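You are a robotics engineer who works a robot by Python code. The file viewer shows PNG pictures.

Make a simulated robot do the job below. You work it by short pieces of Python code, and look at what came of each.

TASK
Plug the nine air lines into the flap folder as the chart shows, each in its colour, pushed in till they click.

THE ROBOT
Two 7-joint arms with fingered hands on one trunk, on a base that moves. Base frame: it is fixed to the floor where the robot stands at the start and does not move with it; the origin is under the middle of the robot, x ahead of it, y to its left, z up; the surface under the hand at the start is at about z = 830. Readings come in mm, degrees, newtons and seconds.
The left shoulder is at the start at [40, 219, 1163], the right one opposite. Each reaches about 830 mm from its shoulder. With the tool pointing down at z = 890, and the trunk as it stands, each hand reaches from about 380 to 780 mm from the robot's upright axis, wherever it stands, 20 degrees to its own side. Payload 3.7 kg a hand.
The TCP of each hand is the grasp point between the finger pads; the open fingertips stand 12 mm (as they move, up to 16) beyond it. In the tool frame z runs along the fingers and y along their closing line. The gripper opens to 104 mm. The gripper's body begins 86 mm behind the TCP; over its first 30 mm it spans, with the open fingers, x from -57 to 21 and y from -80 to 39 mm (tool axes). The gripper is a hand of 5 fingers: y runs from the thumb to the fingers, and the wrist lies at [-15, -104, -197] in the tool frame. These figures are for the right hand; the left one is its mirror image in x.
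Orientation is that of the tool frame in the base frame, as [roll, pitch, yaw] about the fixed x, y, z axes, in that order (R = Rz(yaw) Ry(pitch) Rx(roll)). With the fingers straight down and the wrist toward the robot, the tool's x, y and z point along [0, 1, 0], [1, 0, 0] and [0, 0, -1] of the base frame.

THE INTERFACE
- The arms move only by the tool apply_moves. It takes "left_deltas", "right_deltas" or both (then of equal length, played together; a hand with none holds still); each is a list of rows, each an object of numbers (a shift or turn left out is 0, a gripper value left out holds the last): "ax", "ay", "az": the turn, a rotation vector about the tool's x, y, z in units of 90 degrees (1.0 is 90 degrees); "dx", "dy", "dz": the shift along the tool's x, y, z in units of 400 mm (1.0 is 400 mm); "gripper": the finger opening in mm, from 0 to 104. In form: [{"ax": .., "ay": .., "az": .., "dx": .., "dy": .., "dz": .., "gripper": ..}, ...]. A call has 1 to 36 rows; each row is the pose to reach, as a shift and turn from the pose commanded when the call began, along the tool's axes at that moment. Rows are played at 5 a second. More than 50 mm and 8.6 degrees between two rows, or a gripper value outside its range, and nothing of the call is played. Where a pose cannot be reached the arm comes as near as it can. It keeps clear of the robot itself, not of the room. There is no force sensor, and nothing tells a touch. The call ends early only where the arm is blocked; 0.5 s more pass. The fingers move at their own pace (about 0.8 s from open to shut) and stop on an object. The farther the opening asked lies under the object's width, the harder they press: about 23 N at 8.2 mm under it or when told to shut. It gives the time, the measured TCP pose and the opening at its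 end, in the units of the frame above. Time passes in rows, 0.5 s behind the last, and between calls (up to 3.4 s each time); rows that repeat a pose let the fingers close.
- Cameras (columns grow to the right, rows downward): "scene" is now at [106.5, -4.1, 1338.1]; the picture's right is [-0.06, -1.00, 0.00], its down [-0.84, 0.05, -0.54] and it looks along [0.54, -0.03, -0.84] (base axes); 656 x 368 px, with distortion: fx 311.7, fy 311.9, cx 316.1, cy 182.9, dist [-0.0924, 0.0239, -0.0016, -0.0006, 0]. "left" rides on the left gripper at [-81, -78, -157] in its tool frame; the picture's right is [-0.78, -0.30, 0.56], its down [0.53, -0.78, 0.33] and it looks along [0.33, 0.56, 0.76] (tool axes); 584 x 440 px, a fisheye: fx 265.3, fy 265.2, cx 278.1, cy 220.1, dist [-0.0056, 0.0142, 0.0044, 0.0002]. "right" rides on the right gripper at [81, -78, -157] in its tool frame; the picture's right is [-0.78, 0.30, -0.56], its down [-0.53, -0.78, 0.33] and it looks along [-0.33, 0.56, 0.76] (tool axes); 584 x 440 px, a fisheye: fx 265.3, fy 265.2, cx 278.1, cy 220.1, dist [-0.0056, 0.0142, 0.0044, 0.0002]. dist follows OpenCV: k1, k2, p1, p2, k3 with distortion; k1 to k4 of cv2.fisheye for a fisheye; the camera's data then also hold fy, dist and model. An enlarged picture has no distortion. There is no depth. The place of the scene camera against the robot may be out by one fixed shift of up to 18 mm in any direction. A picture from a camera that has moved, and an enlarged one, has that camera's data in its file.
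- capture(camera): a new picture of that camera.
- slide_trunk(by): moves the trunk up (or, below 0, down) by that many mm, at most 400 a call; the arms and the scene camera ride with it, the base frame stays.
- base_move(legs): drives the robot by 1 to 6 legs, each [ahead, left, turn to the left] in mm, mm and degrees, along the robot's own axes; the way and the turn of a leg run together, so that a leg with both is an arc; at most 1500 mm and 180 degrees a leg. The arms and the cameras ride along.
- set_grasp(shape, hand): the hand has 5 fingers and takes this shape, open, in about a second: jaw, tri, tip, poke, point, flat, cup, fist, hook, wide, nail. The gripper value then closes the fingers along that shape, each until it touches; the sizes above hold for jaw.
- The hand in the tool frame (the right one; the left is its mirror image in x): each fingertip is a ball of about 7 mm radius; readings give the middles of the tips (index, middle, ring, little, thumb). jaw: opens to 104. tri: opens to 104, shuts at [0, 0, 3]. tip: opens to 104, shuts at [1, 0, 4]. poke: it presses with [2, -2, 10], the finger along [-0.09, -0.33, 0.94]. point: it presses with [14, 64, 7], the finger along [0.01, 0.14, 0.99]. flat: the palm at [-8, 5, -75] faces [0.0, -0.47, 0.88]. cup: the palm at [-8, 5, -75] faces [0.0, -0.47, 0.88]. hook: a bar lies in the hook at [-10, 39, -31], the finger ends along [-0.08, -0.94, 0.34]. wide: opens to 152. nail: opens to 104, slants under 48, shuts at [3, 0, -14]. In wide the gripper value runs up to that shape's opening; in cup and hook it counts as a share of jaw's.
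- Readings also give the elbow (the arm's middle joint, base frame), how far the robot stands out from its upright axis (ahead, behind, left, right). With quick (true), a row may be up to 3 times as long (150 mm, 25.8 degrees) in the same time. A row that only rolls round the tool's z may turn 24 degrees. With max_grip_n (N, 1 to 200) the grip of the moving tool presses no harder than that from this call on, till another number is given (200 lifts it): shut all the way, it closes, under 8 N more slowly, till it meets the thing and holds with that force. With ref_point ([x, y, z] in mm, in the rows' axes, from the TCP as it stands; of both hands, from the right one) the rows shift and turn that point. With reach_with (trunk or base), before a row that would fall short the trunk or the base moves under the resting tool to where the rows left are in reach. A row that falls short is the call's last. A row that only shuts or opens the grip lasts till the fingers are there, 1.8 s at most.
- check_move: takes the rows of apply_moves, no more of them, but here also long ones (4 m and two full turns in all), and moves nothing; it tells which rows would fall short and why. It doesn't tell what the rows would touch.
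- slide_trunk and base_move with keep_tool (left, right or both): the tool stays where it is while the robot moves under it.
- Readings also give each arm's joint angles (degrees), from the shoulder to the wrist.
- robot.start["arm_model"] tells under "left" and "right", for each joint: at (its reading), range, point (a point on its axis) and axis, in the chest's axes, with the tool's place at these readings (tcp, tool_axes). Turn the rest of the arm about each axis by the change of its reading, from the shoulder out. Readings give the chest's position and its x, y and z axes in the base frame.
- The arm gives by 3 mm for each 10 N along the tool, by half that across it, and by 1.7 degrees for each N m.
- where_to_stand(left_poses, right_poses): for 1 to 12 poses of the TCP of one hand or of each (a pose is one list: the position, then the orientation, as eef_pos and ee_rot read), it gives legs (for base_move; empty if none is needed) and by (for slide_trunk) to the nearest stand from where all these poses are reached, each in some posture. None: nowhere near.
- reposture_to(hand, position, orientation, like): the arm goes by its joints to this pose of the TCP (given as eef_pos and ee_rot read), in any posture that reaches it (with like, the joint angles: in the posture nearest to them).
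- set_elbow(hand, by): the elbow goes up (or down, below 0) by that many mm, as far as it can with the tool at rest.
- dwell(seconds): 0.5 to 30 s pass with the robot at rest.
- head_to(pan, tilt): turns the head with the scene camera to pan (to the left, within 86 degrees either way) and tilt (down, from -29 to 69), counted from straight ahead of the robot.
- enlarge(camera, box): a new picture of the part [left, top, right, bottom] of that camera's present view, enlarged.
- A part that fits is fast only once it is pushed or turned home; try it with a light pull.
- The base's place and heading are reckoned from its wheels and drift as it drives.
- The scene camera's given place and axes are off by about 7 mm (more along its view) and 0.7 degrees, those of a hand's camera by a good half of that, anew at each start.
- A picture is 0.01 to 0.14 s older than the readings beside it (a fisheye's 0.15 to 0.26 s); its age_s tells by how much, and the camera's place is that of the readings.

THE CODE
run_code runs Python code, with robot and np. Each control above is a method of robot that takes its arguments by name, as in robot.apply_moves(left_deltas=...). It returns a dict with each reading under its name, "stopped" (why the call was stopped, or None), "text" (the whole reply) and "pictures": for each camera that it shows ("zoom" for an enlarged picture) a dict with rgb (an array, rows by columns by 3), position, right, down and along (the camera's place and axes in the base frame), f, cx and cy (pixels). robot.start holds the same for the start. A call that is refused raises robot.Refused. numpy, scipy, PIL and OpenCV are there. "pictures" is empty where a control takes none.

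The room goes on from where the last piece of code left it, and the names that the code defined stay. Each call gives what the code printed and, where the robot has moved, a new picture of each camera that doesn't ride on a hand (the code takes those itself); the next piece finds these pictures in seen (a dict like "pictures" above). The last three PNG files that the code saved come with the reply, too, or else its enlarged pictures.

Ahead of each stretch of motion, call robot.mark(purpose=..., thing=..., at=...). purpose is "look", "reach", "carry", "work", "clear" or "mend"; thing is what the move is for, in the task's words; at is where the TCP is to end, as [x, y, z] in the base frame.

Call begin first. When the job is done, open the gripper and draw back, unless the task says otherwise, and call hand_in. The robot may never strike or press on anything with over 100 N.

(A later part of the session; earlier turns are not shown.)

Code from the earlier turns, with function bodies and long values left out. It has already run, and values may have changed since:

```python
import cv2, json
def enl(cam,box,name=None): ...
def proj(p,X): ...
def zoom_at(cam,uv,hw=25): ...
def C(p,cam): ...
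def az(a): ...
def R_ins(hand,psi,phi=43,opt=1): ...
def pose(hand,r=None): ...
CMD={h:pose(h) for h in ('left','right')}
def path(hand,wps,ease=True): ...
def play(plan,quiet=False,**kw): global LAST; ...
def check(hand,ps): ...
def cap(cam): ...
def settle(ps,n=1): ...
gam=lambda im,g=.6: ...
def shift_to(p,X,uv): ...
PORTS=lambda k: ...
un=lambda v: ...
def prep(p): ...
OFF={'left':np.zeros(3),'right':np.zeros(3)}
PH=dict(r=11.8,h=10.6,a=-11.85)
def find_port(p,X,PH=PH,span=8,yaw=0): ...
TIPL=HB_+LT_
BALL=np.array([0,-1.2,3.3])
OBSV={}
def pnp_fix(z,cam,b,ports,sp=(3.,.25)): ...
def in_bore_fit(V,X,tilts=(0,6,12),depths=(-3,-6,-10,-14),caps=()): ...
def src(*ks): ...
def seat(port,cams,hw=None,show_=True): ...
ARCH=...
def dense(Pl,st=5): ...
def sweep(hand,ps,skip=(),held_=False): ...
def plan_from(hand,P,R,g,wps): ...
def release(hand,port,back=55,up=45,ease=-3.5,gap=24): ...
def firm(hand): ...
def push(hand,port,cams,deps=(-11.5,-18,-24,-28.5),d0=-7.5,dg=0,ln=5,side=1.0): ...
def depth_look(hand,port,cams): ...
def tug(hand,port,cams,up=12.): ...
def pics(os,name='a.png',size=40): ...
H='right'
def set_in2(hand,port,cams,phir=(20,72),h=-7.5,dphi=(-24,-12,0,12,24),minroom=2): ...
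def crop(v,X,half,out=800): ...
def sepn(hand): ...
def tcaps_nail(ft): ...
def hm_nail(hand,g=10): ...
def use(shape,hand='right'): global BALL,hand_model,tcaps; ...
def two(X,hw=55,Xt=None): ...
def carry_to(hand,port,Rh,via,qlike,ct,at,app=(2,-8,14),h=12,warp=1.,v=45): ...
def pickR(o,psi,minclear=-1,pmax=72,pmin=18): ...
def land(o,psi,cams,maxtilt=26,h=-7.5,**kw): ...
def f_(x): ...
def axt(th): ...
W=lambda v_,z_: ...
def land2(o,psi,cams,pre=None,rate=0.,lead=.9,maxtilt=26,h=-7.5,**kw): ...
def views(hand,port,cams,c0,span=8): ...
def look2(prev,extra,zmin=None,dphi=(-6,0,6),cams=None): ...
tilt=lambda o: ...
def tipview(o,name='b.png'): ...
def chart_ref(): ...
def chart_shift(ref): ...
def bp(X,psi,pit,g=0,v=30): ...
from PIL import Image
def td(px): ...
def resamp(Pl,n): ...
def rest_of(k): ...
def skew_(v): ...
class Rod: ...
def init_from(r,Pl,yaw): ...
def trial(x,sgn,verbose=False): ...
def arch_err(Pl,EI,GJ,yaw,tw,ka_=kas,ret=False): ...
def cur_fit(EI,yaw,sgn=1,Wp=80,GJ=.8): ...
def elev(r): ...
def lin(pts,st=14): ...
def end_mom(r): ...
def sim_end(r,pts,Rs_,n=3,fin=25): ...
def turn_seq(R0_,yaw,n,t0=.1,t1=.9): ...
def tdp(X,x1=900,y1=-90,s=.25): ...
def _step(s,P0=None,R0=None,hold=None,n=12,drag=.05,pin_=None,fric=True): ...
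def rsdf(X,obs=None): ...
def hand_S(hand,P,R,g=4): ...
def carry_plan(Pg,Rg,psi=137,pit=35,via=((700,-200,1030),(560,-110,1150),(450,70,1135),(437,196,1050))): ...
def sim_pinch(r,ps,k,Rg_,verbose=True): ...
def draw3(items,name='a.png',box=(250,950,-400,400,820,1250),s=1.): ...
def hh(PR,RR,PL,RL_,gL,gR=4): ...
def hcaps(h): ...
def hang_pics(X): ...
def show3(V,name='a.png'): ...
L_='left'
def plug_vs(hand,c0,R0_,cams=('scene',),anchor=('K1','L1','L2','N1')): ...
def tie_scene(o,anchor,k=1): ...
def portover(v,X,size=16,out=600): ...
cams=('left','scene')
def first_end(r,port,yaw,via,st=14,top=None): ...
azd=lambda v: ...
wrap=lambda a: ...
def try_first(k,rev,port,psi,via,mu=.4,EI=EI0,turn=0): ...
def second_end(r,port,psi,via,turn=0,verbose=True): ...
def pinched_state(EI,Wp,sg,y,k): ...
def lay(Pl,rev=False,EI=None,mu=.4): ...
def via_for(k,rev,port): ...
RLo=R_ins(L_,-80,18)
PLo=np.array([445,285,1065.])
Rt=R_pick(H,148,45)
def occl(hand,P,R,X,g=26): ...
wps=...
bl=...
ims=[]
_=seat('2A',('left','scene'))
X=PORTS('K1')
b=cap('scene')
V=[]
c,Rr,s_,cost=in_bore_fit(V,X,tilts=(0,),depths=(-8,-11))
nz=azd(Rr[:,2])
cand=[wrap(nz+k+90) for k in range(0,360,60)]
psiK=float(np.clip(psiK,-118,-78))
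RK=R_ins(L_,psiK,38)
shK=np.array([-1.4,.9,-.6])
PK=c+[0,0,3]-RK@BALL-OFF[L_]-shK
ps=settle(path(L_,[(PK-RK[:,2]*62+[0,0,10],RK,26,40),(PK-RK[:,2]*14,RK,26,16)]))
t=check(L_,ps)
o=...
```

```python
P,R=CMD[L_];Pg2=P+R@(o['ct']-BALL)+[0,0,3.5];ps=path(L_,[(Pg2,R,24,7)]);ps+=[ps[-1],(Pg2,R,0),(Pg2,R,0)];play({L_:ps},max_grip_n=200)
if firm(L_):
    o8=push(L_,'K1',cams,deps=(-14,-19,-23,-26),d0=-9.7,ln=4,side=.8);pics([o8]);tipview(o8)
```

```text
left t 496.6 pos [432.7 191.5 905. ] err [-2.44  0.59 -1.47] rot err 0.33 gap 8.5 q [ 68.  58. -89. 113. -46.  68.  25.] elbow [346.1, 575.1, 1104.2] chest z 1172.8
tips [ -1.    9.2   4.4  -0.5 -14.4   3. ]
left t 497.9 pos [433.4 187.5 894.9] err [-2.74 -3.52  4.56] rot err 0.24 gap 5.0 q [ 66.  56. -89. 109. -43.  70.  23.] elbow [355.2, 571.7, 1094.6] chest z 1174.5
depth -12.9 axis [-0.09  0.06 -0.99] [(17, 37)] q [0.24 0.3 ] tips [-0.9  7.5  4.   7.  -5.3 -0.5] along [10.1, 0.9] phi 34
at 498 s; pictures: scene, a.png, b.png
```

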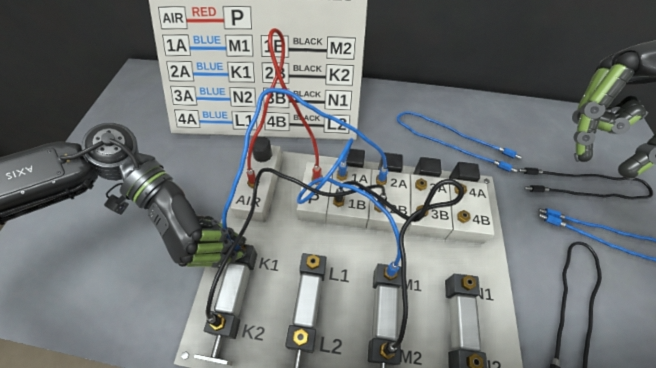

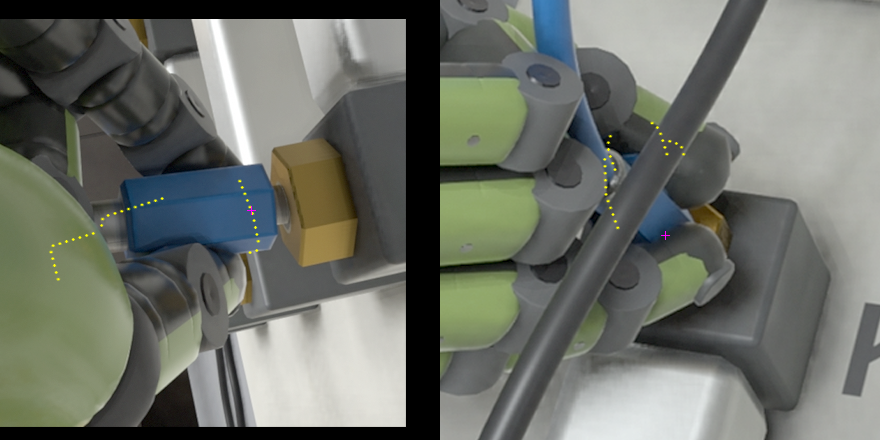

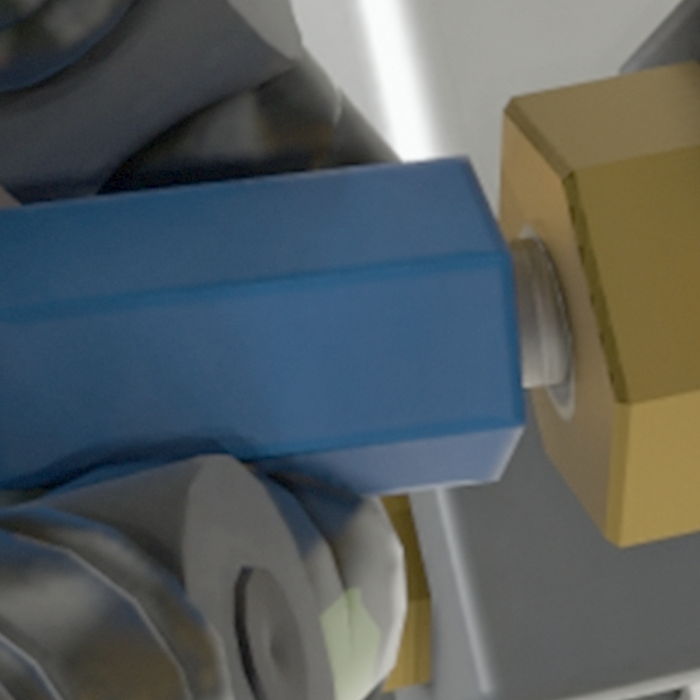

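```python
P,R0_=CMD[L_];Rs_=R_ins(L_,-90,36);Pn=X+[0,0,TIPL-9.7+18.5]-Rs_@BALL-OFF[L_]-shK-az(-90)*2
robot.mark(purpose='mend',thing='blue air line plug in port K1, press home again',at=list(Pn))
P1=P+[0,-1,6];ps=[(P1,R0_,24),(P1,R0_,24),(P1*.4+Pn*.6,Rs_,24),(Pn,Rs_,24),(Pn,Rs_,24)];play({L_:ps});OBSV['scene']=cap('scene');OBSV['right']=cap('right')
o=depth_look(L_,'K1',cams);o=tie_scene(o,('L1','L2','N1','4B'));print(o['sh'],o['ct']-BALL,o['Rr'][:,0]);pics([o],size=32)
m=o['P']+o['R']@o['ft'][[0,4]].mean(0);print('collar from the middle between the tips',(o['c']-o['Rr'][:,0]*18.5-m).round(1))
```

```text
left t 499.3 pos [434.7 195.  920.4] err [-0.89  1.44 -1.2 ] rot err 0.56 gap 25.4 q [ 69.  56. -87. 110. -43.  75.  21.] elbow [358.8, 571.4, 1107.5] chest z 1173.0
depth -11.0 axis [-0.01 -0.02 -1.  ] [(150, 176), (46, 61)] q [0.41 0.3 ] tips [  0.   18.5   3.2  -0.3 -20.1   2.8] along [-18.9, -19.4] phi 37
scene tied to ['L1', 'L2', 'N1', '4B'] [-0.33 -0.07 -0.1   0.01 -0.03 -0.02]
tip [ -0.17  -0.48 -11.01] tilt 1.9 [(148, 173), (52, 84)]
[-0.76  0.82 -1.39] [-14.45   0.45  12.49] [-0.01 -0.03 -1.  ]
collar from the middle between the tips [ 0.2 -1.4 -0.6]
at 499 s; pictures: scene, a.png
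```

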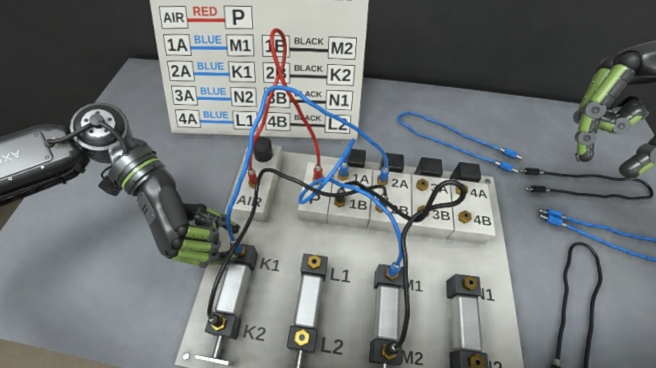

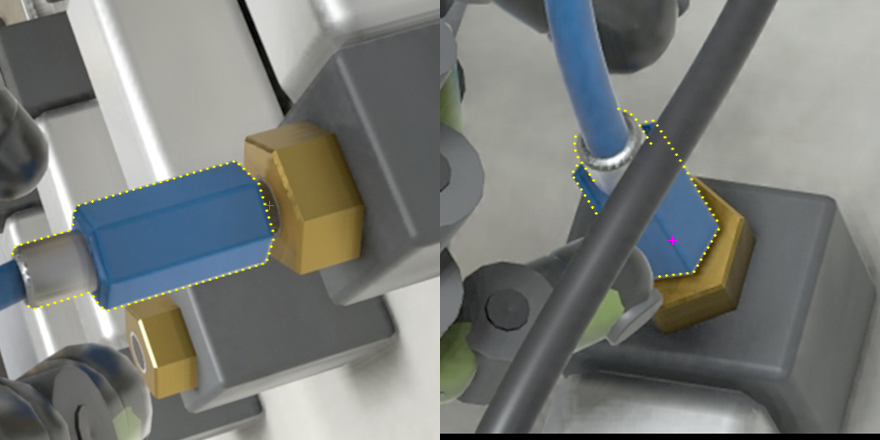

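```python
P,R=CMD[L_];Pn=P+[.2,-1.,-.6];robot.mark(purpose='work',thing='air line plug into port K1',at=list(Pn-[0,0,8]))
play({L_:[(Pn,R,24),(Pn,R,0),(Pn,R,0)]+[(Pn-[0,0,d],R,0) for d in(5,10,15)]},max_grip_n=19);o9=depth_look(L_,'K1',cams);pics([o9],size=32);tipview(o9)
```

```text
left t 501.6 pos [431.6 192.9 913.5] err [-4.19  0.34  7.5 ] rot err 0.35 gap 4.8 q [ 68.  56. -87. 109. -43.  75.  20.] elbow [359.3, 568.1, 1098.0] chest z 1174.0
depth -13.5 axis [ 0.06  0.01 -1.  ] [(96, 111), (25, 35)] q [0.31 0.3 ] tips [-0.8  9.8  3.8  2.6 -9.6  3.2] along [-15.9, -17.9] phi 35
at 502 s; pictures: scene, a.png, b.png
```

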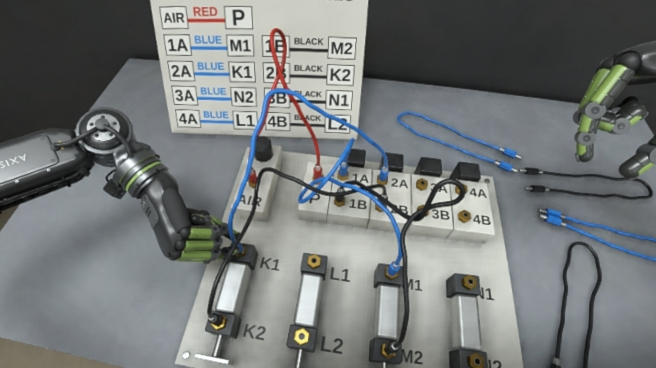

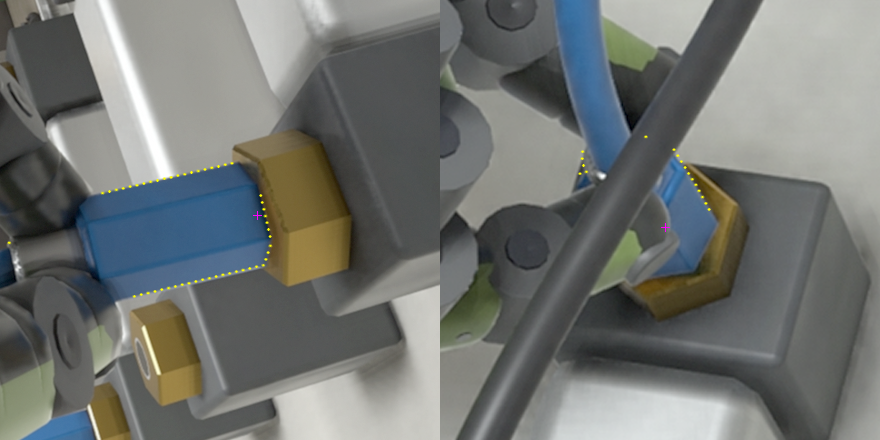

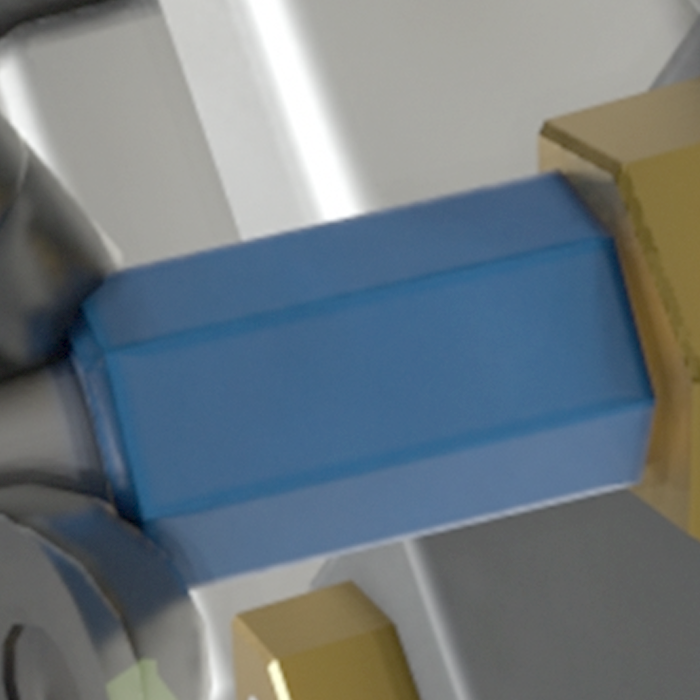

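```python
robot.mark(purpose='work',thing='blue air line plug in port K1, light pull',at=list(CMD[L_][0]+[0,0,14]))
o10=tug(L_,'K1',cams,up=14);tipview(o10)
```

```text
left t 503.2 pos [433.3 192.9 918.2] err [-2.49  0.34 -1.8 ] rot err 0.50 gap 4.3 q [ 68.  56. -87. 110. -44.  75.  21.] elbow [358.1, 570.4, 1101.1] chest z 1172.7
depth -13.5 axis [ 0.03 -0.   -1.  ] [(88, 109), (30, 41)] q [0.39 0.3 ] tips [-2.2  8.9  4.4 -1.2 -8.9  2.3] along [-17.3, -18.8] phi 36
at 503 s; pictures: scene, b.png
```

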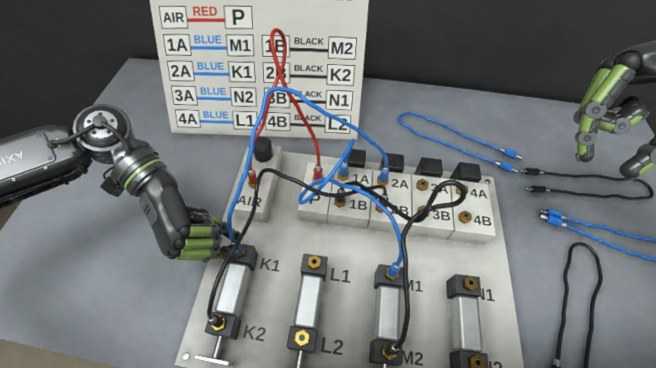

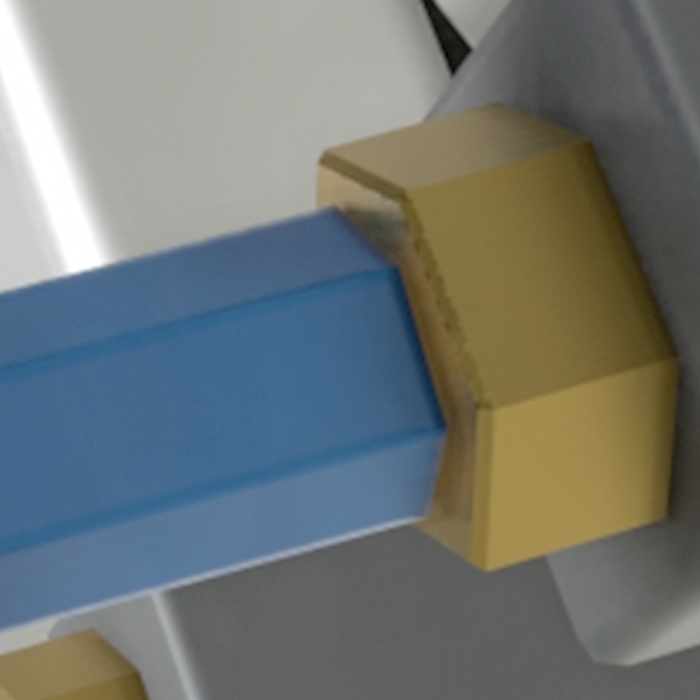

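```python
P,R=CMD[L_];play({L_:[(P+[0,0,4.5],R,0)]*2});o10=depth_look(L_,'K1',cams);tipview(o10)
```

```text
left t 504.0 pos [433.7 192.5 920.7] err [-2.09 -0.06 -3.8 ] rot err 0.50 gap 3.4 q [ 69.  56. -87. 110. -44.  75.  22.] elbow [359.9, 569.3, 1103.7] chest z 1172.7
depth -12.1 axis [ 0.01  0.   -1.  ] [(105, 120), (25, 39)] q [0.41 0.3 ] tips [-1.   8.2  3.6 -1.2 -8.9  2.3] along [-20.7, -21.1] phi 36
at 504 s; pictures: scene, b.png
```

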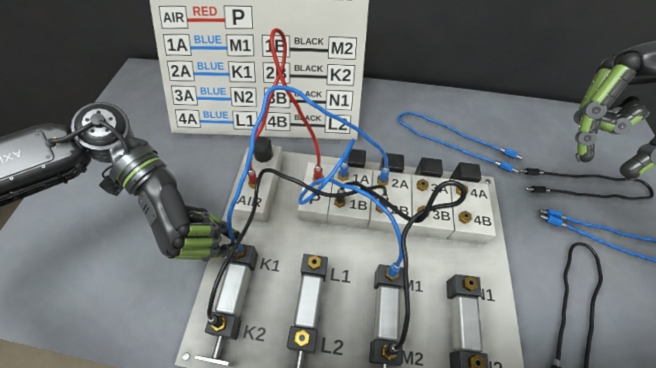

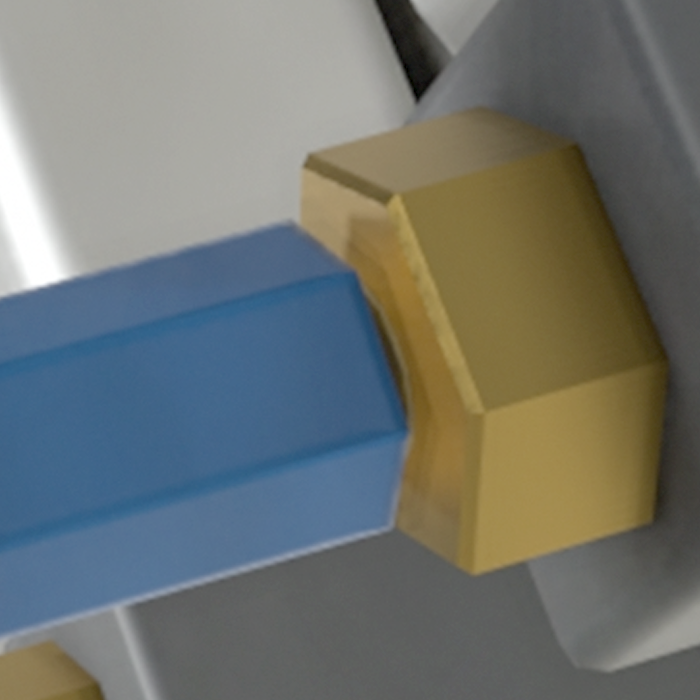

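```python
def step_z(hand,port,dz,base,cams=('scene',),dxy=(0,0),n=2):
    P,R=CMD[hand];r=play({hand:[(P+[dxy[0],dxy[1],dz],R,0)]*n},quiet=True);e=pose(hand)[0]-CMD[hand][0];print('cmd z %.1f give'%CMD[hand][0][2],(e-base).round(1),end=' ');o=depth_look(hand,port,(hand,)+tuple(cams));return o
def edge_view(o,size=9,out=420):
    return crop(o['V'][0],o['X']+[0,0,1],size,out)[0]
baseK=np.array([-1.5,.8,-1.4]);robot.mark(purpose='work',thing='air line plug into port K1',at=list(CMD[L_][0]-[0,0,10]))
ims=[edge_view(o10)];OS=[]
for dz in(-9,-4,-4):
    o=step_z(L_,'K1',dz,baseK);ims.append(edge_view(o));OS.append(o)
Image.fromarray(np.hstack(ims)).save('a.png')
```

```text
cmd z 915.5 give [-1.3 -1.8  3.6] depth -11.1 axis [ 0.03  0.03 -1.  ] [(102, 116), (25, 35)] q [0.35 0.3 ] tips [-1.   8.2  3.6  0.3 -9.4  2.9] along [-17.9, -18.9] phi 35
cmd z 911.5 give [-1.8 -1.3  6.4] depth -11.2 axis [ 0.03  0.04 -1.  ] [(100, 113), (25, 38)] q [0.3 0.3] tips [-1.1  9.7  3.9  0.6 -8.5  3. ] along [-16.3, -17.6] phi 34
cmd z 907.5 give [-2.7 -1.3  7.3] depth -11.8 axis [ 0.04  0.02 -1.  ] [(102, 115), (21, 32)] q [0.28 0.3 ] tips [-1.1  9.7  3.9  2.8 -7.4  2.4] along [-15.4, -18.8] phi 35
at 506 s; pictures: scene, a.png
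```

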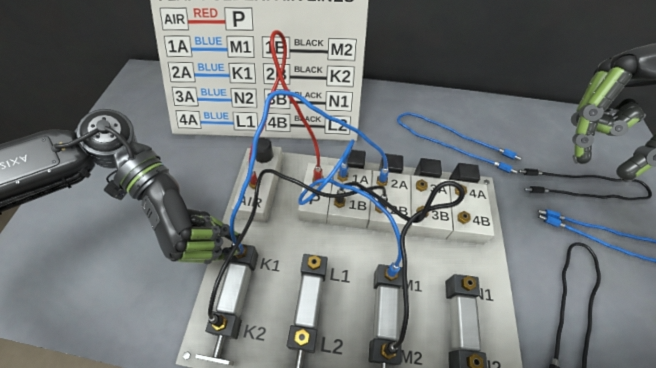

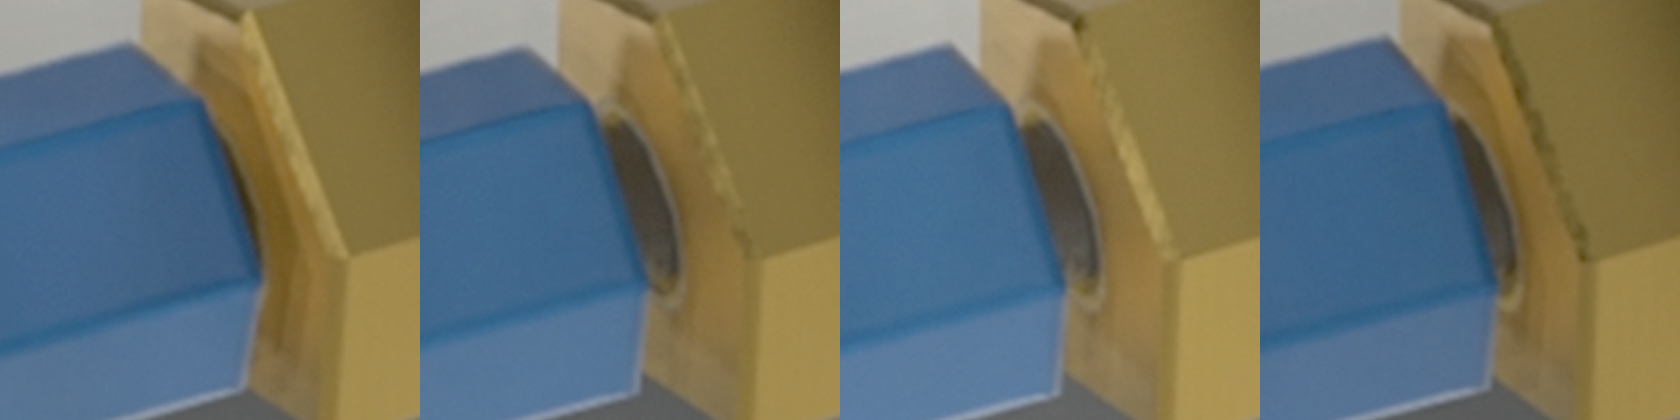

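```python
o=step_z(L_,'K1',-3,baseK,dxy=(.6,.5));ims=[edge_view(o)]
if o['tip'][2]>-13.1: o=step_z(L_,'K1',-2.5,baseK);ims.append(edge_view(o))
Image.fromarray(np.hstack(ims)).save('a.png')
```

```text
cmd z 904.5 give [-2.1 -0.9 10.7] depth -13.4 axis [ 0.05  0.02 -1.  ] [(95, 110), (25, 35)] q [0.3 0.3] tips [-1.1  9.7  3.9  3.3 -7.7  2.5] along [-14.7, -18.2] phi 35
at 507 s; pictures: scene, a.png
```

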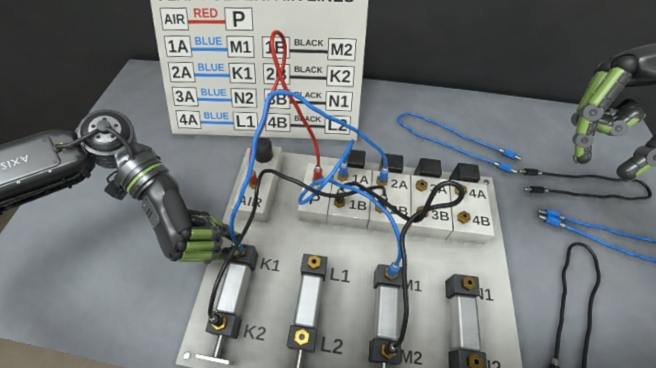

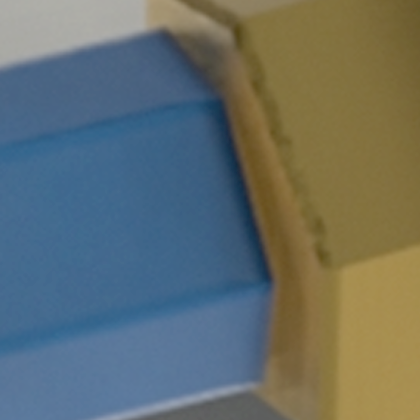

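```python
robot.mark(purpose='work',thing='blue air line plug in port K1, light pull',at=list(CMD[L_][0]+[0,0,17]))
ims=[edge_view(o)];print('sh',o['sh'].round(1))
for dz in(13.5,2,2,2):
    o=step_z(L_,'K1',dz,baseK);ims.append(edge_view(o));P,R=CMD[L_];print('    hand by camera',(o['P']-P-OFF[L_]).round(1))
    if o['tip'][2]>-13.0: break
Image.fromarray(np.hstack(ims[-4:])).save('a.png')
```

```text
sh [-2.2  0.9  0.2]
cmd z 918.0 give [-0.8 -0.8 -1.7] depth -13.3 axis [ 0.04  0.02 -1.  ] [(94, 110), (29, 36)] q [0.4 0.3] tips [-1.   8.4  3.8  0.6 -8.8  2.4] along [-17.3, -18.7] phi 35
    hand by camera [-1.8  0.2 -1.1]
cmd z 920.0 give [-0.3 -1.4 -2.7] depth -13.4 axis [ 0.04  0.02 -1.  ] [(94, 110), (28, 36)] q [0.4 0.3] tips [-1.   8.4  3.8  0.6 -8.8  2.4] along [-17.4, -18.9] phi 35
    hand by camera [-1.7  0.4 -3. ]
cmd z 922.0 give [ 0.   0.4 -2.7] depth -12.8 axis [ 0.02  0.02 -1.  ] [(100, 111), (25, 36)] q [0.39 0.3 ] tips [-1.   8.4  3.8  0.5 -8.7  3.1] along [-17.7, -19.0] phi 35
    hand by camera [-1.3  0.6 -3.9]
at 509 s; pictures: scene, a.png
```

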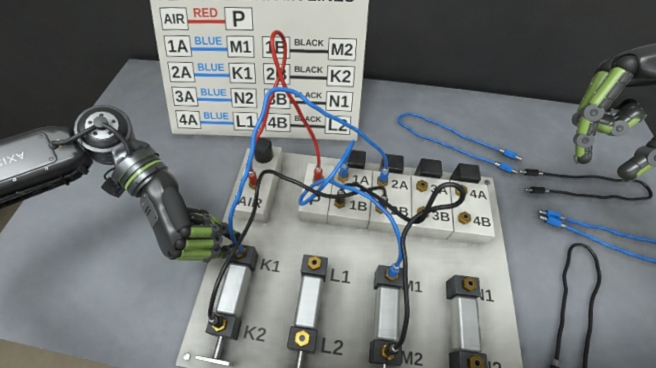

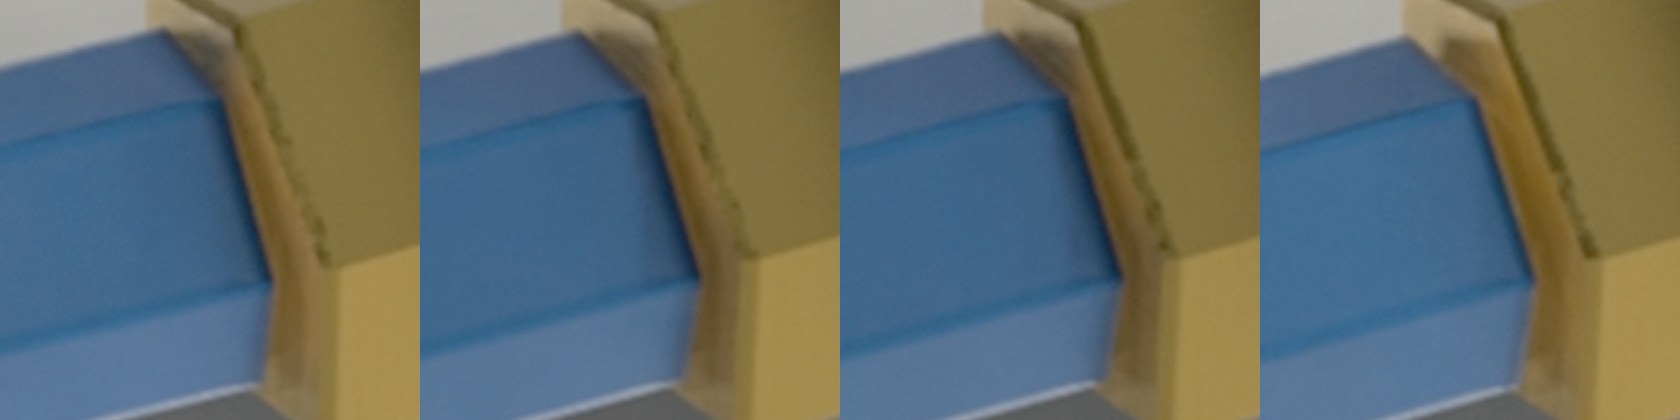

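```python
P,R=CMD[L_];robot.mark(purpose='work',thing='air line plug into port K1',at=list(P-[0,0,8]))
play({L_:[(P+[.6*t,.3*t,-17*t],R,0) for t in(.35,.7,1)]});o=depth_look(L_,'K1',cams);Image.fromarray(edge_view(o,out=600)).save('a.png')
```

```text
left t 509.8 pos [433.1 193.6 913.2] err [-3.89  0.24  8.2 ] rot err 0.35 gap 3.9 q [ 67.  55. -88. 109. -44.  75.  19.] elbow [356.0, 567.5, 1102.6] chest z 1176.7
depth -13.5 axis [ 0.03  0.01 -1.  ] [(93, 107), (22, 38)] q [0.31 0.3 ] tips [-1.2  8.8  4.   2.7 -7.9  2.5] along [-14.5, -18.1] phi 35
at 510 s; pictures: scene, a.png
```

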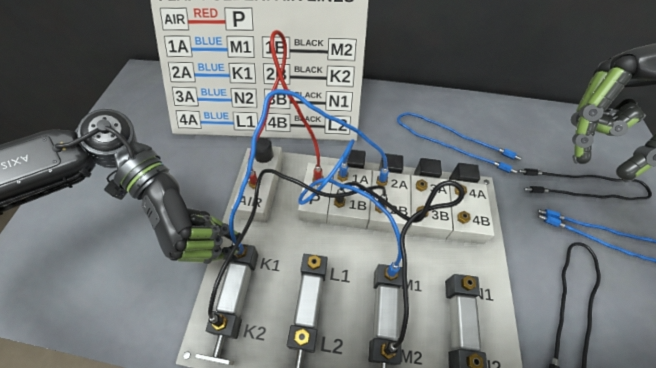

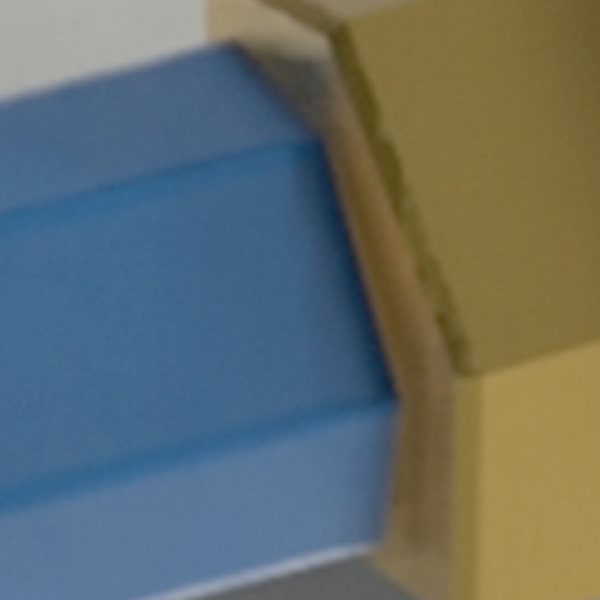

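```python
P,R=CMD[L_];lps=[(P+[0,0,8.5],R,0)];c0_=CMD[L_];CMD[L_]=(P+[0,0,8.5],R);lps+=release(L_,'K1',back=50,up=36,ease=1,gap=26);CMD[L_]=c0_;e=lps[-1]
lps+=plan_from(L_,e[0],e[1],26,[(PLo,RLo,26,40)]);t=check(L_,lps);print(t);sweep(L_,lps,skip=('K1',))
if 'every row' in t:
    play({L_:lps},max_grip_n=200);ims=[]
    for k in('K1','K2','AIR','P','1A','2A','1B','2B','M1','M2'):
        v=seat(k,('left','scene'));ims.append(cv2.resize(v[0],(380,380)))
    Image.fromarray(np.vstack([np.hstack(ims[:5]),np.hstack(ims[5:])])).save('a.png')
```

```text
every row is in reach
left 
hard  29 33 33 50 86 99 99 99 99
plugs 65 52 52 63 84 99 99 99 99
arch  11 20 20 34 61 74 92 99 99
tips  4 12 12 18 44 58 77 99 99
left t 512.6 pos [ 442.3  284.6 1064. ] err [-2.7 -0.4 -1. ] rot err 0.59 gap 26.9 q [ 71.  78. -75. 112. -20.  85.  10.] elbow [256.5, 622.7, 1152.9] chest z 1176.2
K1 tip [ -0.   0. -14.] axis [ 0.  0. -1.] [(126, 145), (40, 74)] [0.49, 0.36]
K2 tip [ -0.3  -0.4 -12.4] axis [-0.01  0.02 -1.  ] [(68, 144), (87, 101)] [0.4, 0.41]
AIR tip [ -0.2   1.5 -13.1] axis [ 0.01  0.04 -1.  ] [(85, 118), (36, 97)] [0.41, 0.25]
P tip [ -0.2  -0.1 -13.6] axis [-0.01 -0.01 -1.  ] [(81, 96), (63, 97)] [0.42, 0.28]
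1A tip [  0.4   0.3 -14.1] axis [-0.01  0.01 -1.  ] [(37, 88), (46, 99)] [0.18, 0.5]
2A tip [  0.3  -0.1 -13.7] axis [ 0.02 -0.03 -1.  ] [(67, 81), (88, 96)] [0.44, 0.35]
1B tip [  0.3  -0.1 -13. ] axis [ 0.04  0.   -1.  ] [(83, 94), (69, 96)] [0.52, 0.46]
2B tip [  0.2  -0.4 -14.1] axis [ 0.02 -0.04 -1.  ] [(45, 70), (42, 72)] [0.48, 0.24]
M1 tip [  0.4   1.2 -13.6] axis [-0.    0.03 -1.  ] [(58, 89), (56, 99)] [0.33, 0.42]
M2 tip [ -0.4   0.2 -13.9] axis [-0.05  0.01 -1.  ] [(56, 82), (82, 95)] [0.57, 0.41]
at 513 s; pictures: scene, a.png
```

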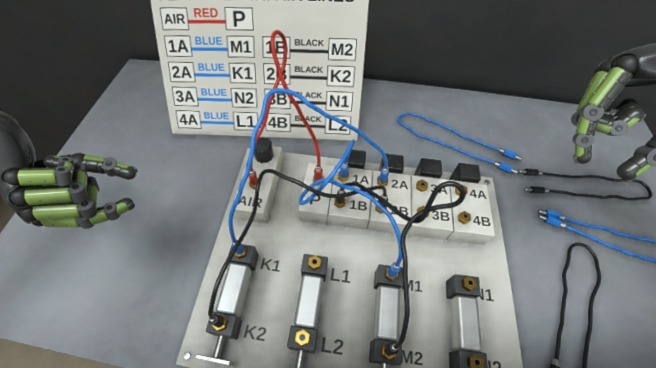

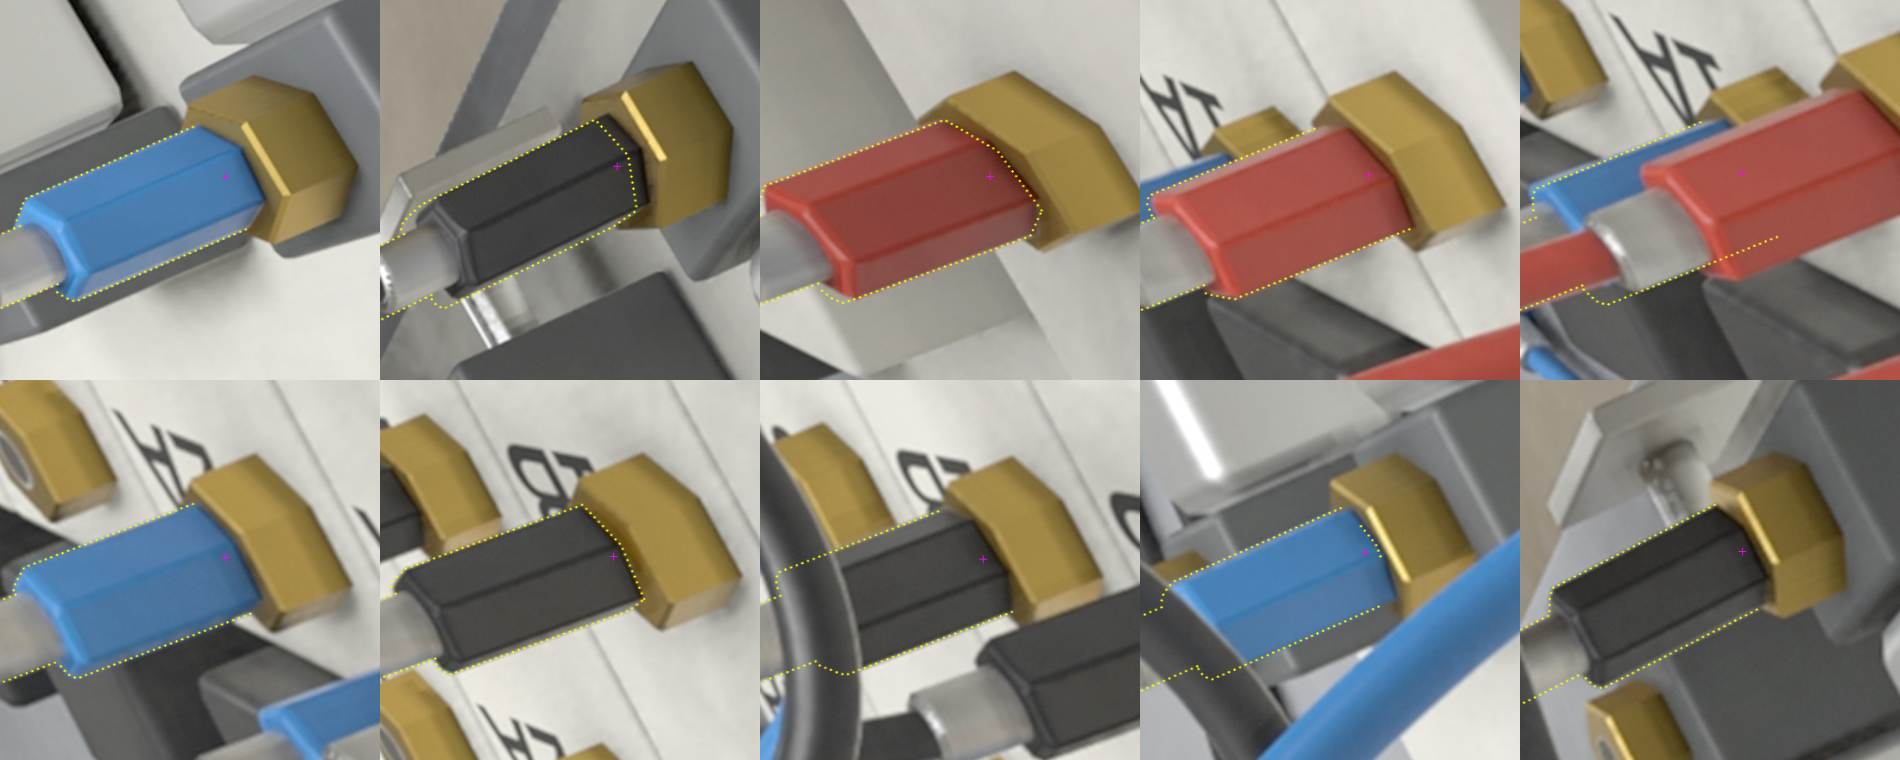

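```python
bl=cap('left');ims=[]
for k in('1B','2B','2A','P','AIR','K1','K2','M1','M2','1A'):
    z=prep(C(zoom_at('left',proj(C(bl,'left'),PORTS(k)+[0,0,3]),24),'left'));uv,q=find_port(z,PORTS(k),span=12);z=shift_to(z,PORTS(k),uv) if q>.25 else z;im,M_=crop(z,PORTS(k),13,380)
    im=np.ascontiguousarray(im);cv2.putText(im,k+' el %.0f'%np.degrees(np.arcsin(un(z['position']-PORTS(k))[2])),(5,20),0,.7,(255,0,0),2);ims.append(im)
Image.fromarray(np.vstack([np.hstack(ims[:5]),np.hstack(ims[5:])])).save('a.png');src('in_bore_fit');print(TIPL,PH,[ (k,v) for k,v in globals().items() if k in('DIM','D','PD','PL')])
```

```text
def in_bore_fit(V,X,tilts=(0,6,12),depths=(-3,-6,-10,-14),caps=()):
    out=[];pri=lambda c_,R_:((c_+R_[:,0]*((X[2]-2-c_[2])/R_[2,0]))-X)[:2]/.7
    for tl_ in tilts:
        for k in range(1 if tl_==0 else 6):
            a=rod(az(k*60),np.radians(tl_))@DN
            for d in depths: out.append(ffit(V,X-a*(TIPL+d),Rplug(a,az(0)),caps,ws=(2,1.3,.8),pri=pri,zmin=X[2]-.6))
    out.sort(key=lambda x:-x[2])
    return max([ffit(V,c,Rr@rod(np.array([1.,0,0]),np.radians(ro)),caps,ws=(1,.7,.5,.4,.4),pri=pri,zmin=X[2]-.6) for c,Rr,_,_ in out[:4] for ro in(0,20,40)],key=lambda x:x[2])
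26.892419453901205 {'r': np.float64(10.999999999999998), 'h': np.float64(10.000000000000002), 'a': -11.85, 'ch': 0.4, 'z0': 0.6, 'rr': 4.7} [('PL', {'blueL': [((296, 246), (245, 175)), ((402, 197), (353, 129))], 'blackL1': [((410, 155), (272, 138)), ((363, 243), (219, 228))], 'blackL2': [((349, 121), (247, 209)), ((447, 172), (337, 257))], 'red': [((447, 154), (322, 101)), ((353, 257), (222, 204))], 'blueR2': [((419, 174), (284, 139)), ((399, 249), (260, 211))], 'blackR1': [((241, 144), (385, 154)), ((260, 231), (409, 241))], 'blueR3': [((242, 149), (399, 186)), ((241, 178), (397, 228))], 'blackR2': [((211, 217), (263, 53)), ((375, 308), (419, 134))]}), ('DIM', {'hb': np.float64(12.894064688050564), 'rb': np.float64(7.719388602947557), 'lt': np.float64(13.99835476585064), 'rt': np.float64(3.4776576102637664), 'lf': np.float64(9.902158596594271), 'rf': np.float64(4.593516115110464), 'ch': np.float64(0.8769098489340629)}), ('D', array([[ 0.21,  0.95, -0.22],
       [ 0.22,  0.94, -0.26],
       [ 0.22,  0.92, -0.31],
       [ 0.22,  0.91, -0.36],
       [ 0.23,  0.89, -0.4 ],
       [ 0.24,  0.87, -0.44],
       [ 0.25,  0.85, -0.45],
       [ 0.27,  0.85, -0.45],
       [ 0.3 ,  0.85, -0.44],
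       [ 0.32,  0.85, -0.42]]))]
at 513 s; pictures: a.png
```

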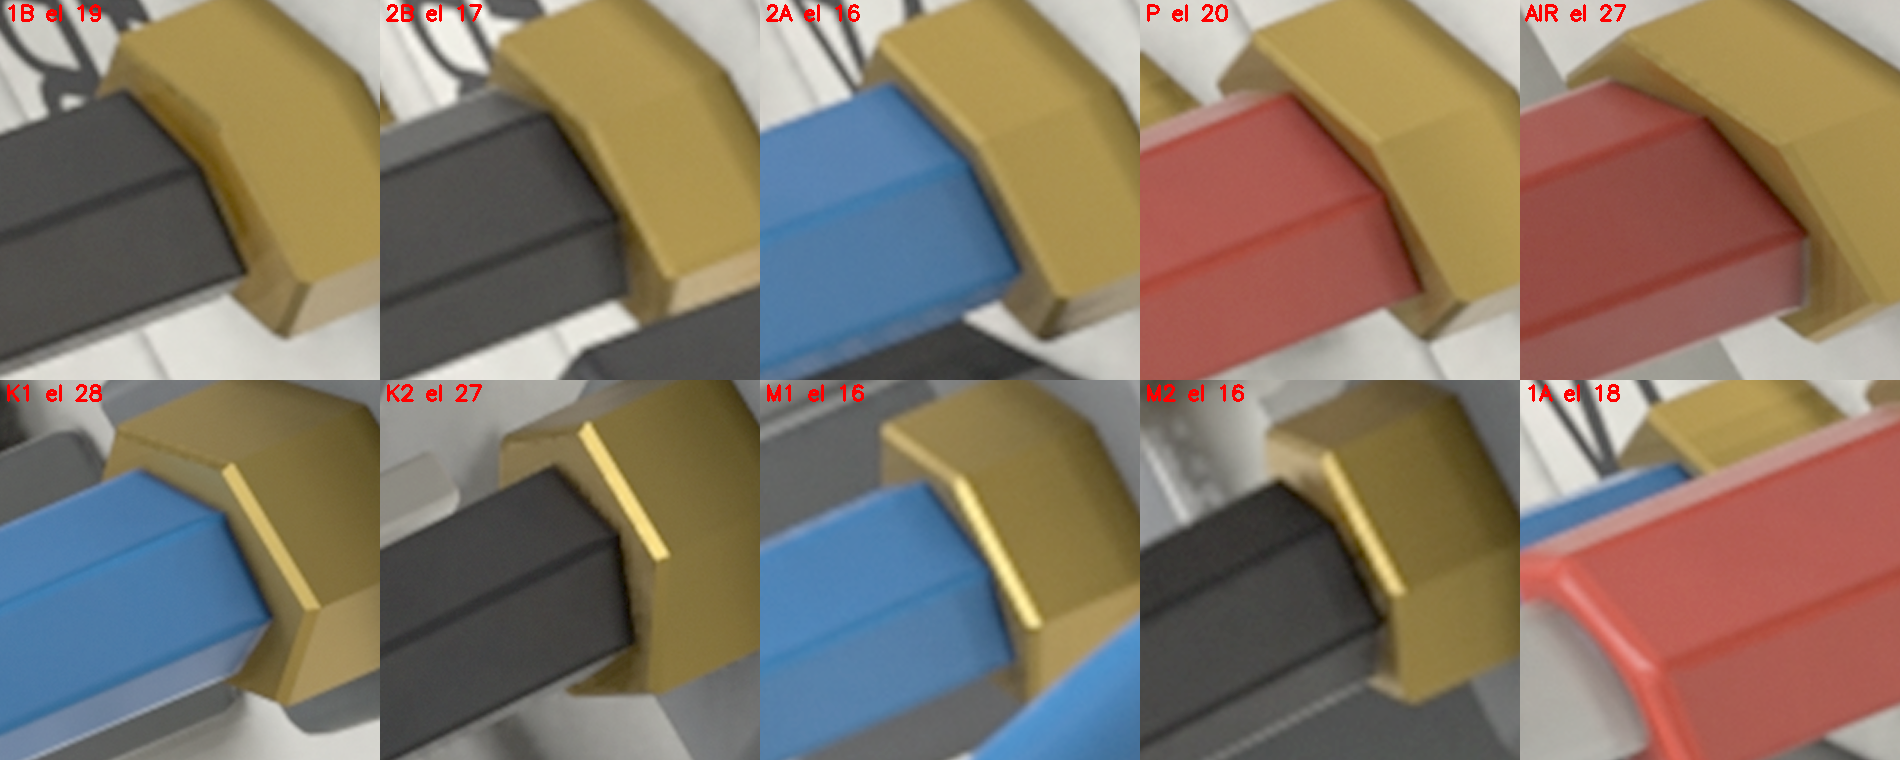

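```python
b=cap('scene');bl=cap('left');z1=enl('scene',[235,120,485,262]);z2=enl('left',[285,215,445,375])
p1=prep(pnp_fix(z1,'scene',b,('4B','N1','L1','L2')));p2=prep(pnp_fix(z2,'left',bl,('L1','L2','N2','K1','P')))
def ov(p,fx,arch=True,grid=False):
    im=np.ascontiguousarray(cv2.resize(gam(p['rgb'],.8),None,fx=fx,fy=fx,interpolation=cv2.INTER_CUBIC))
    if arch:
        for (k,v),col in zip(ARCH.items(),((255,255,0),(0,255,0),(255,0,255),(255,128,0),(0,255,255),(255,255,255),(128,255,128),(255,128,128),(128,128,255))):
            for u_ in proj(p,dense(v,8)): cv2.circle(im,tuple(np.round(u_*fx).astype(int)),2,col,-1)
    return im
Image.fromarray(ov(p1,2.5)).save('a.png');Image.fromarray(ov(p2,2)).save('b.png');print(list(ARCH))
```

```text
scene tied to ['4B', 'N1', 'L1', 'L2'] [-0.29 -0.04 -0.13  0.01 -0.03 -0.01]
left tied to ['L1', 'L2', 'N2', 'K1', 'P'] [-0.06  2.68  1.54 -0.03 -0.08 -0.09]
['2B', '1B', '1A', 'P', '2A']
at 513 s; pictures: a.png, b.png
```

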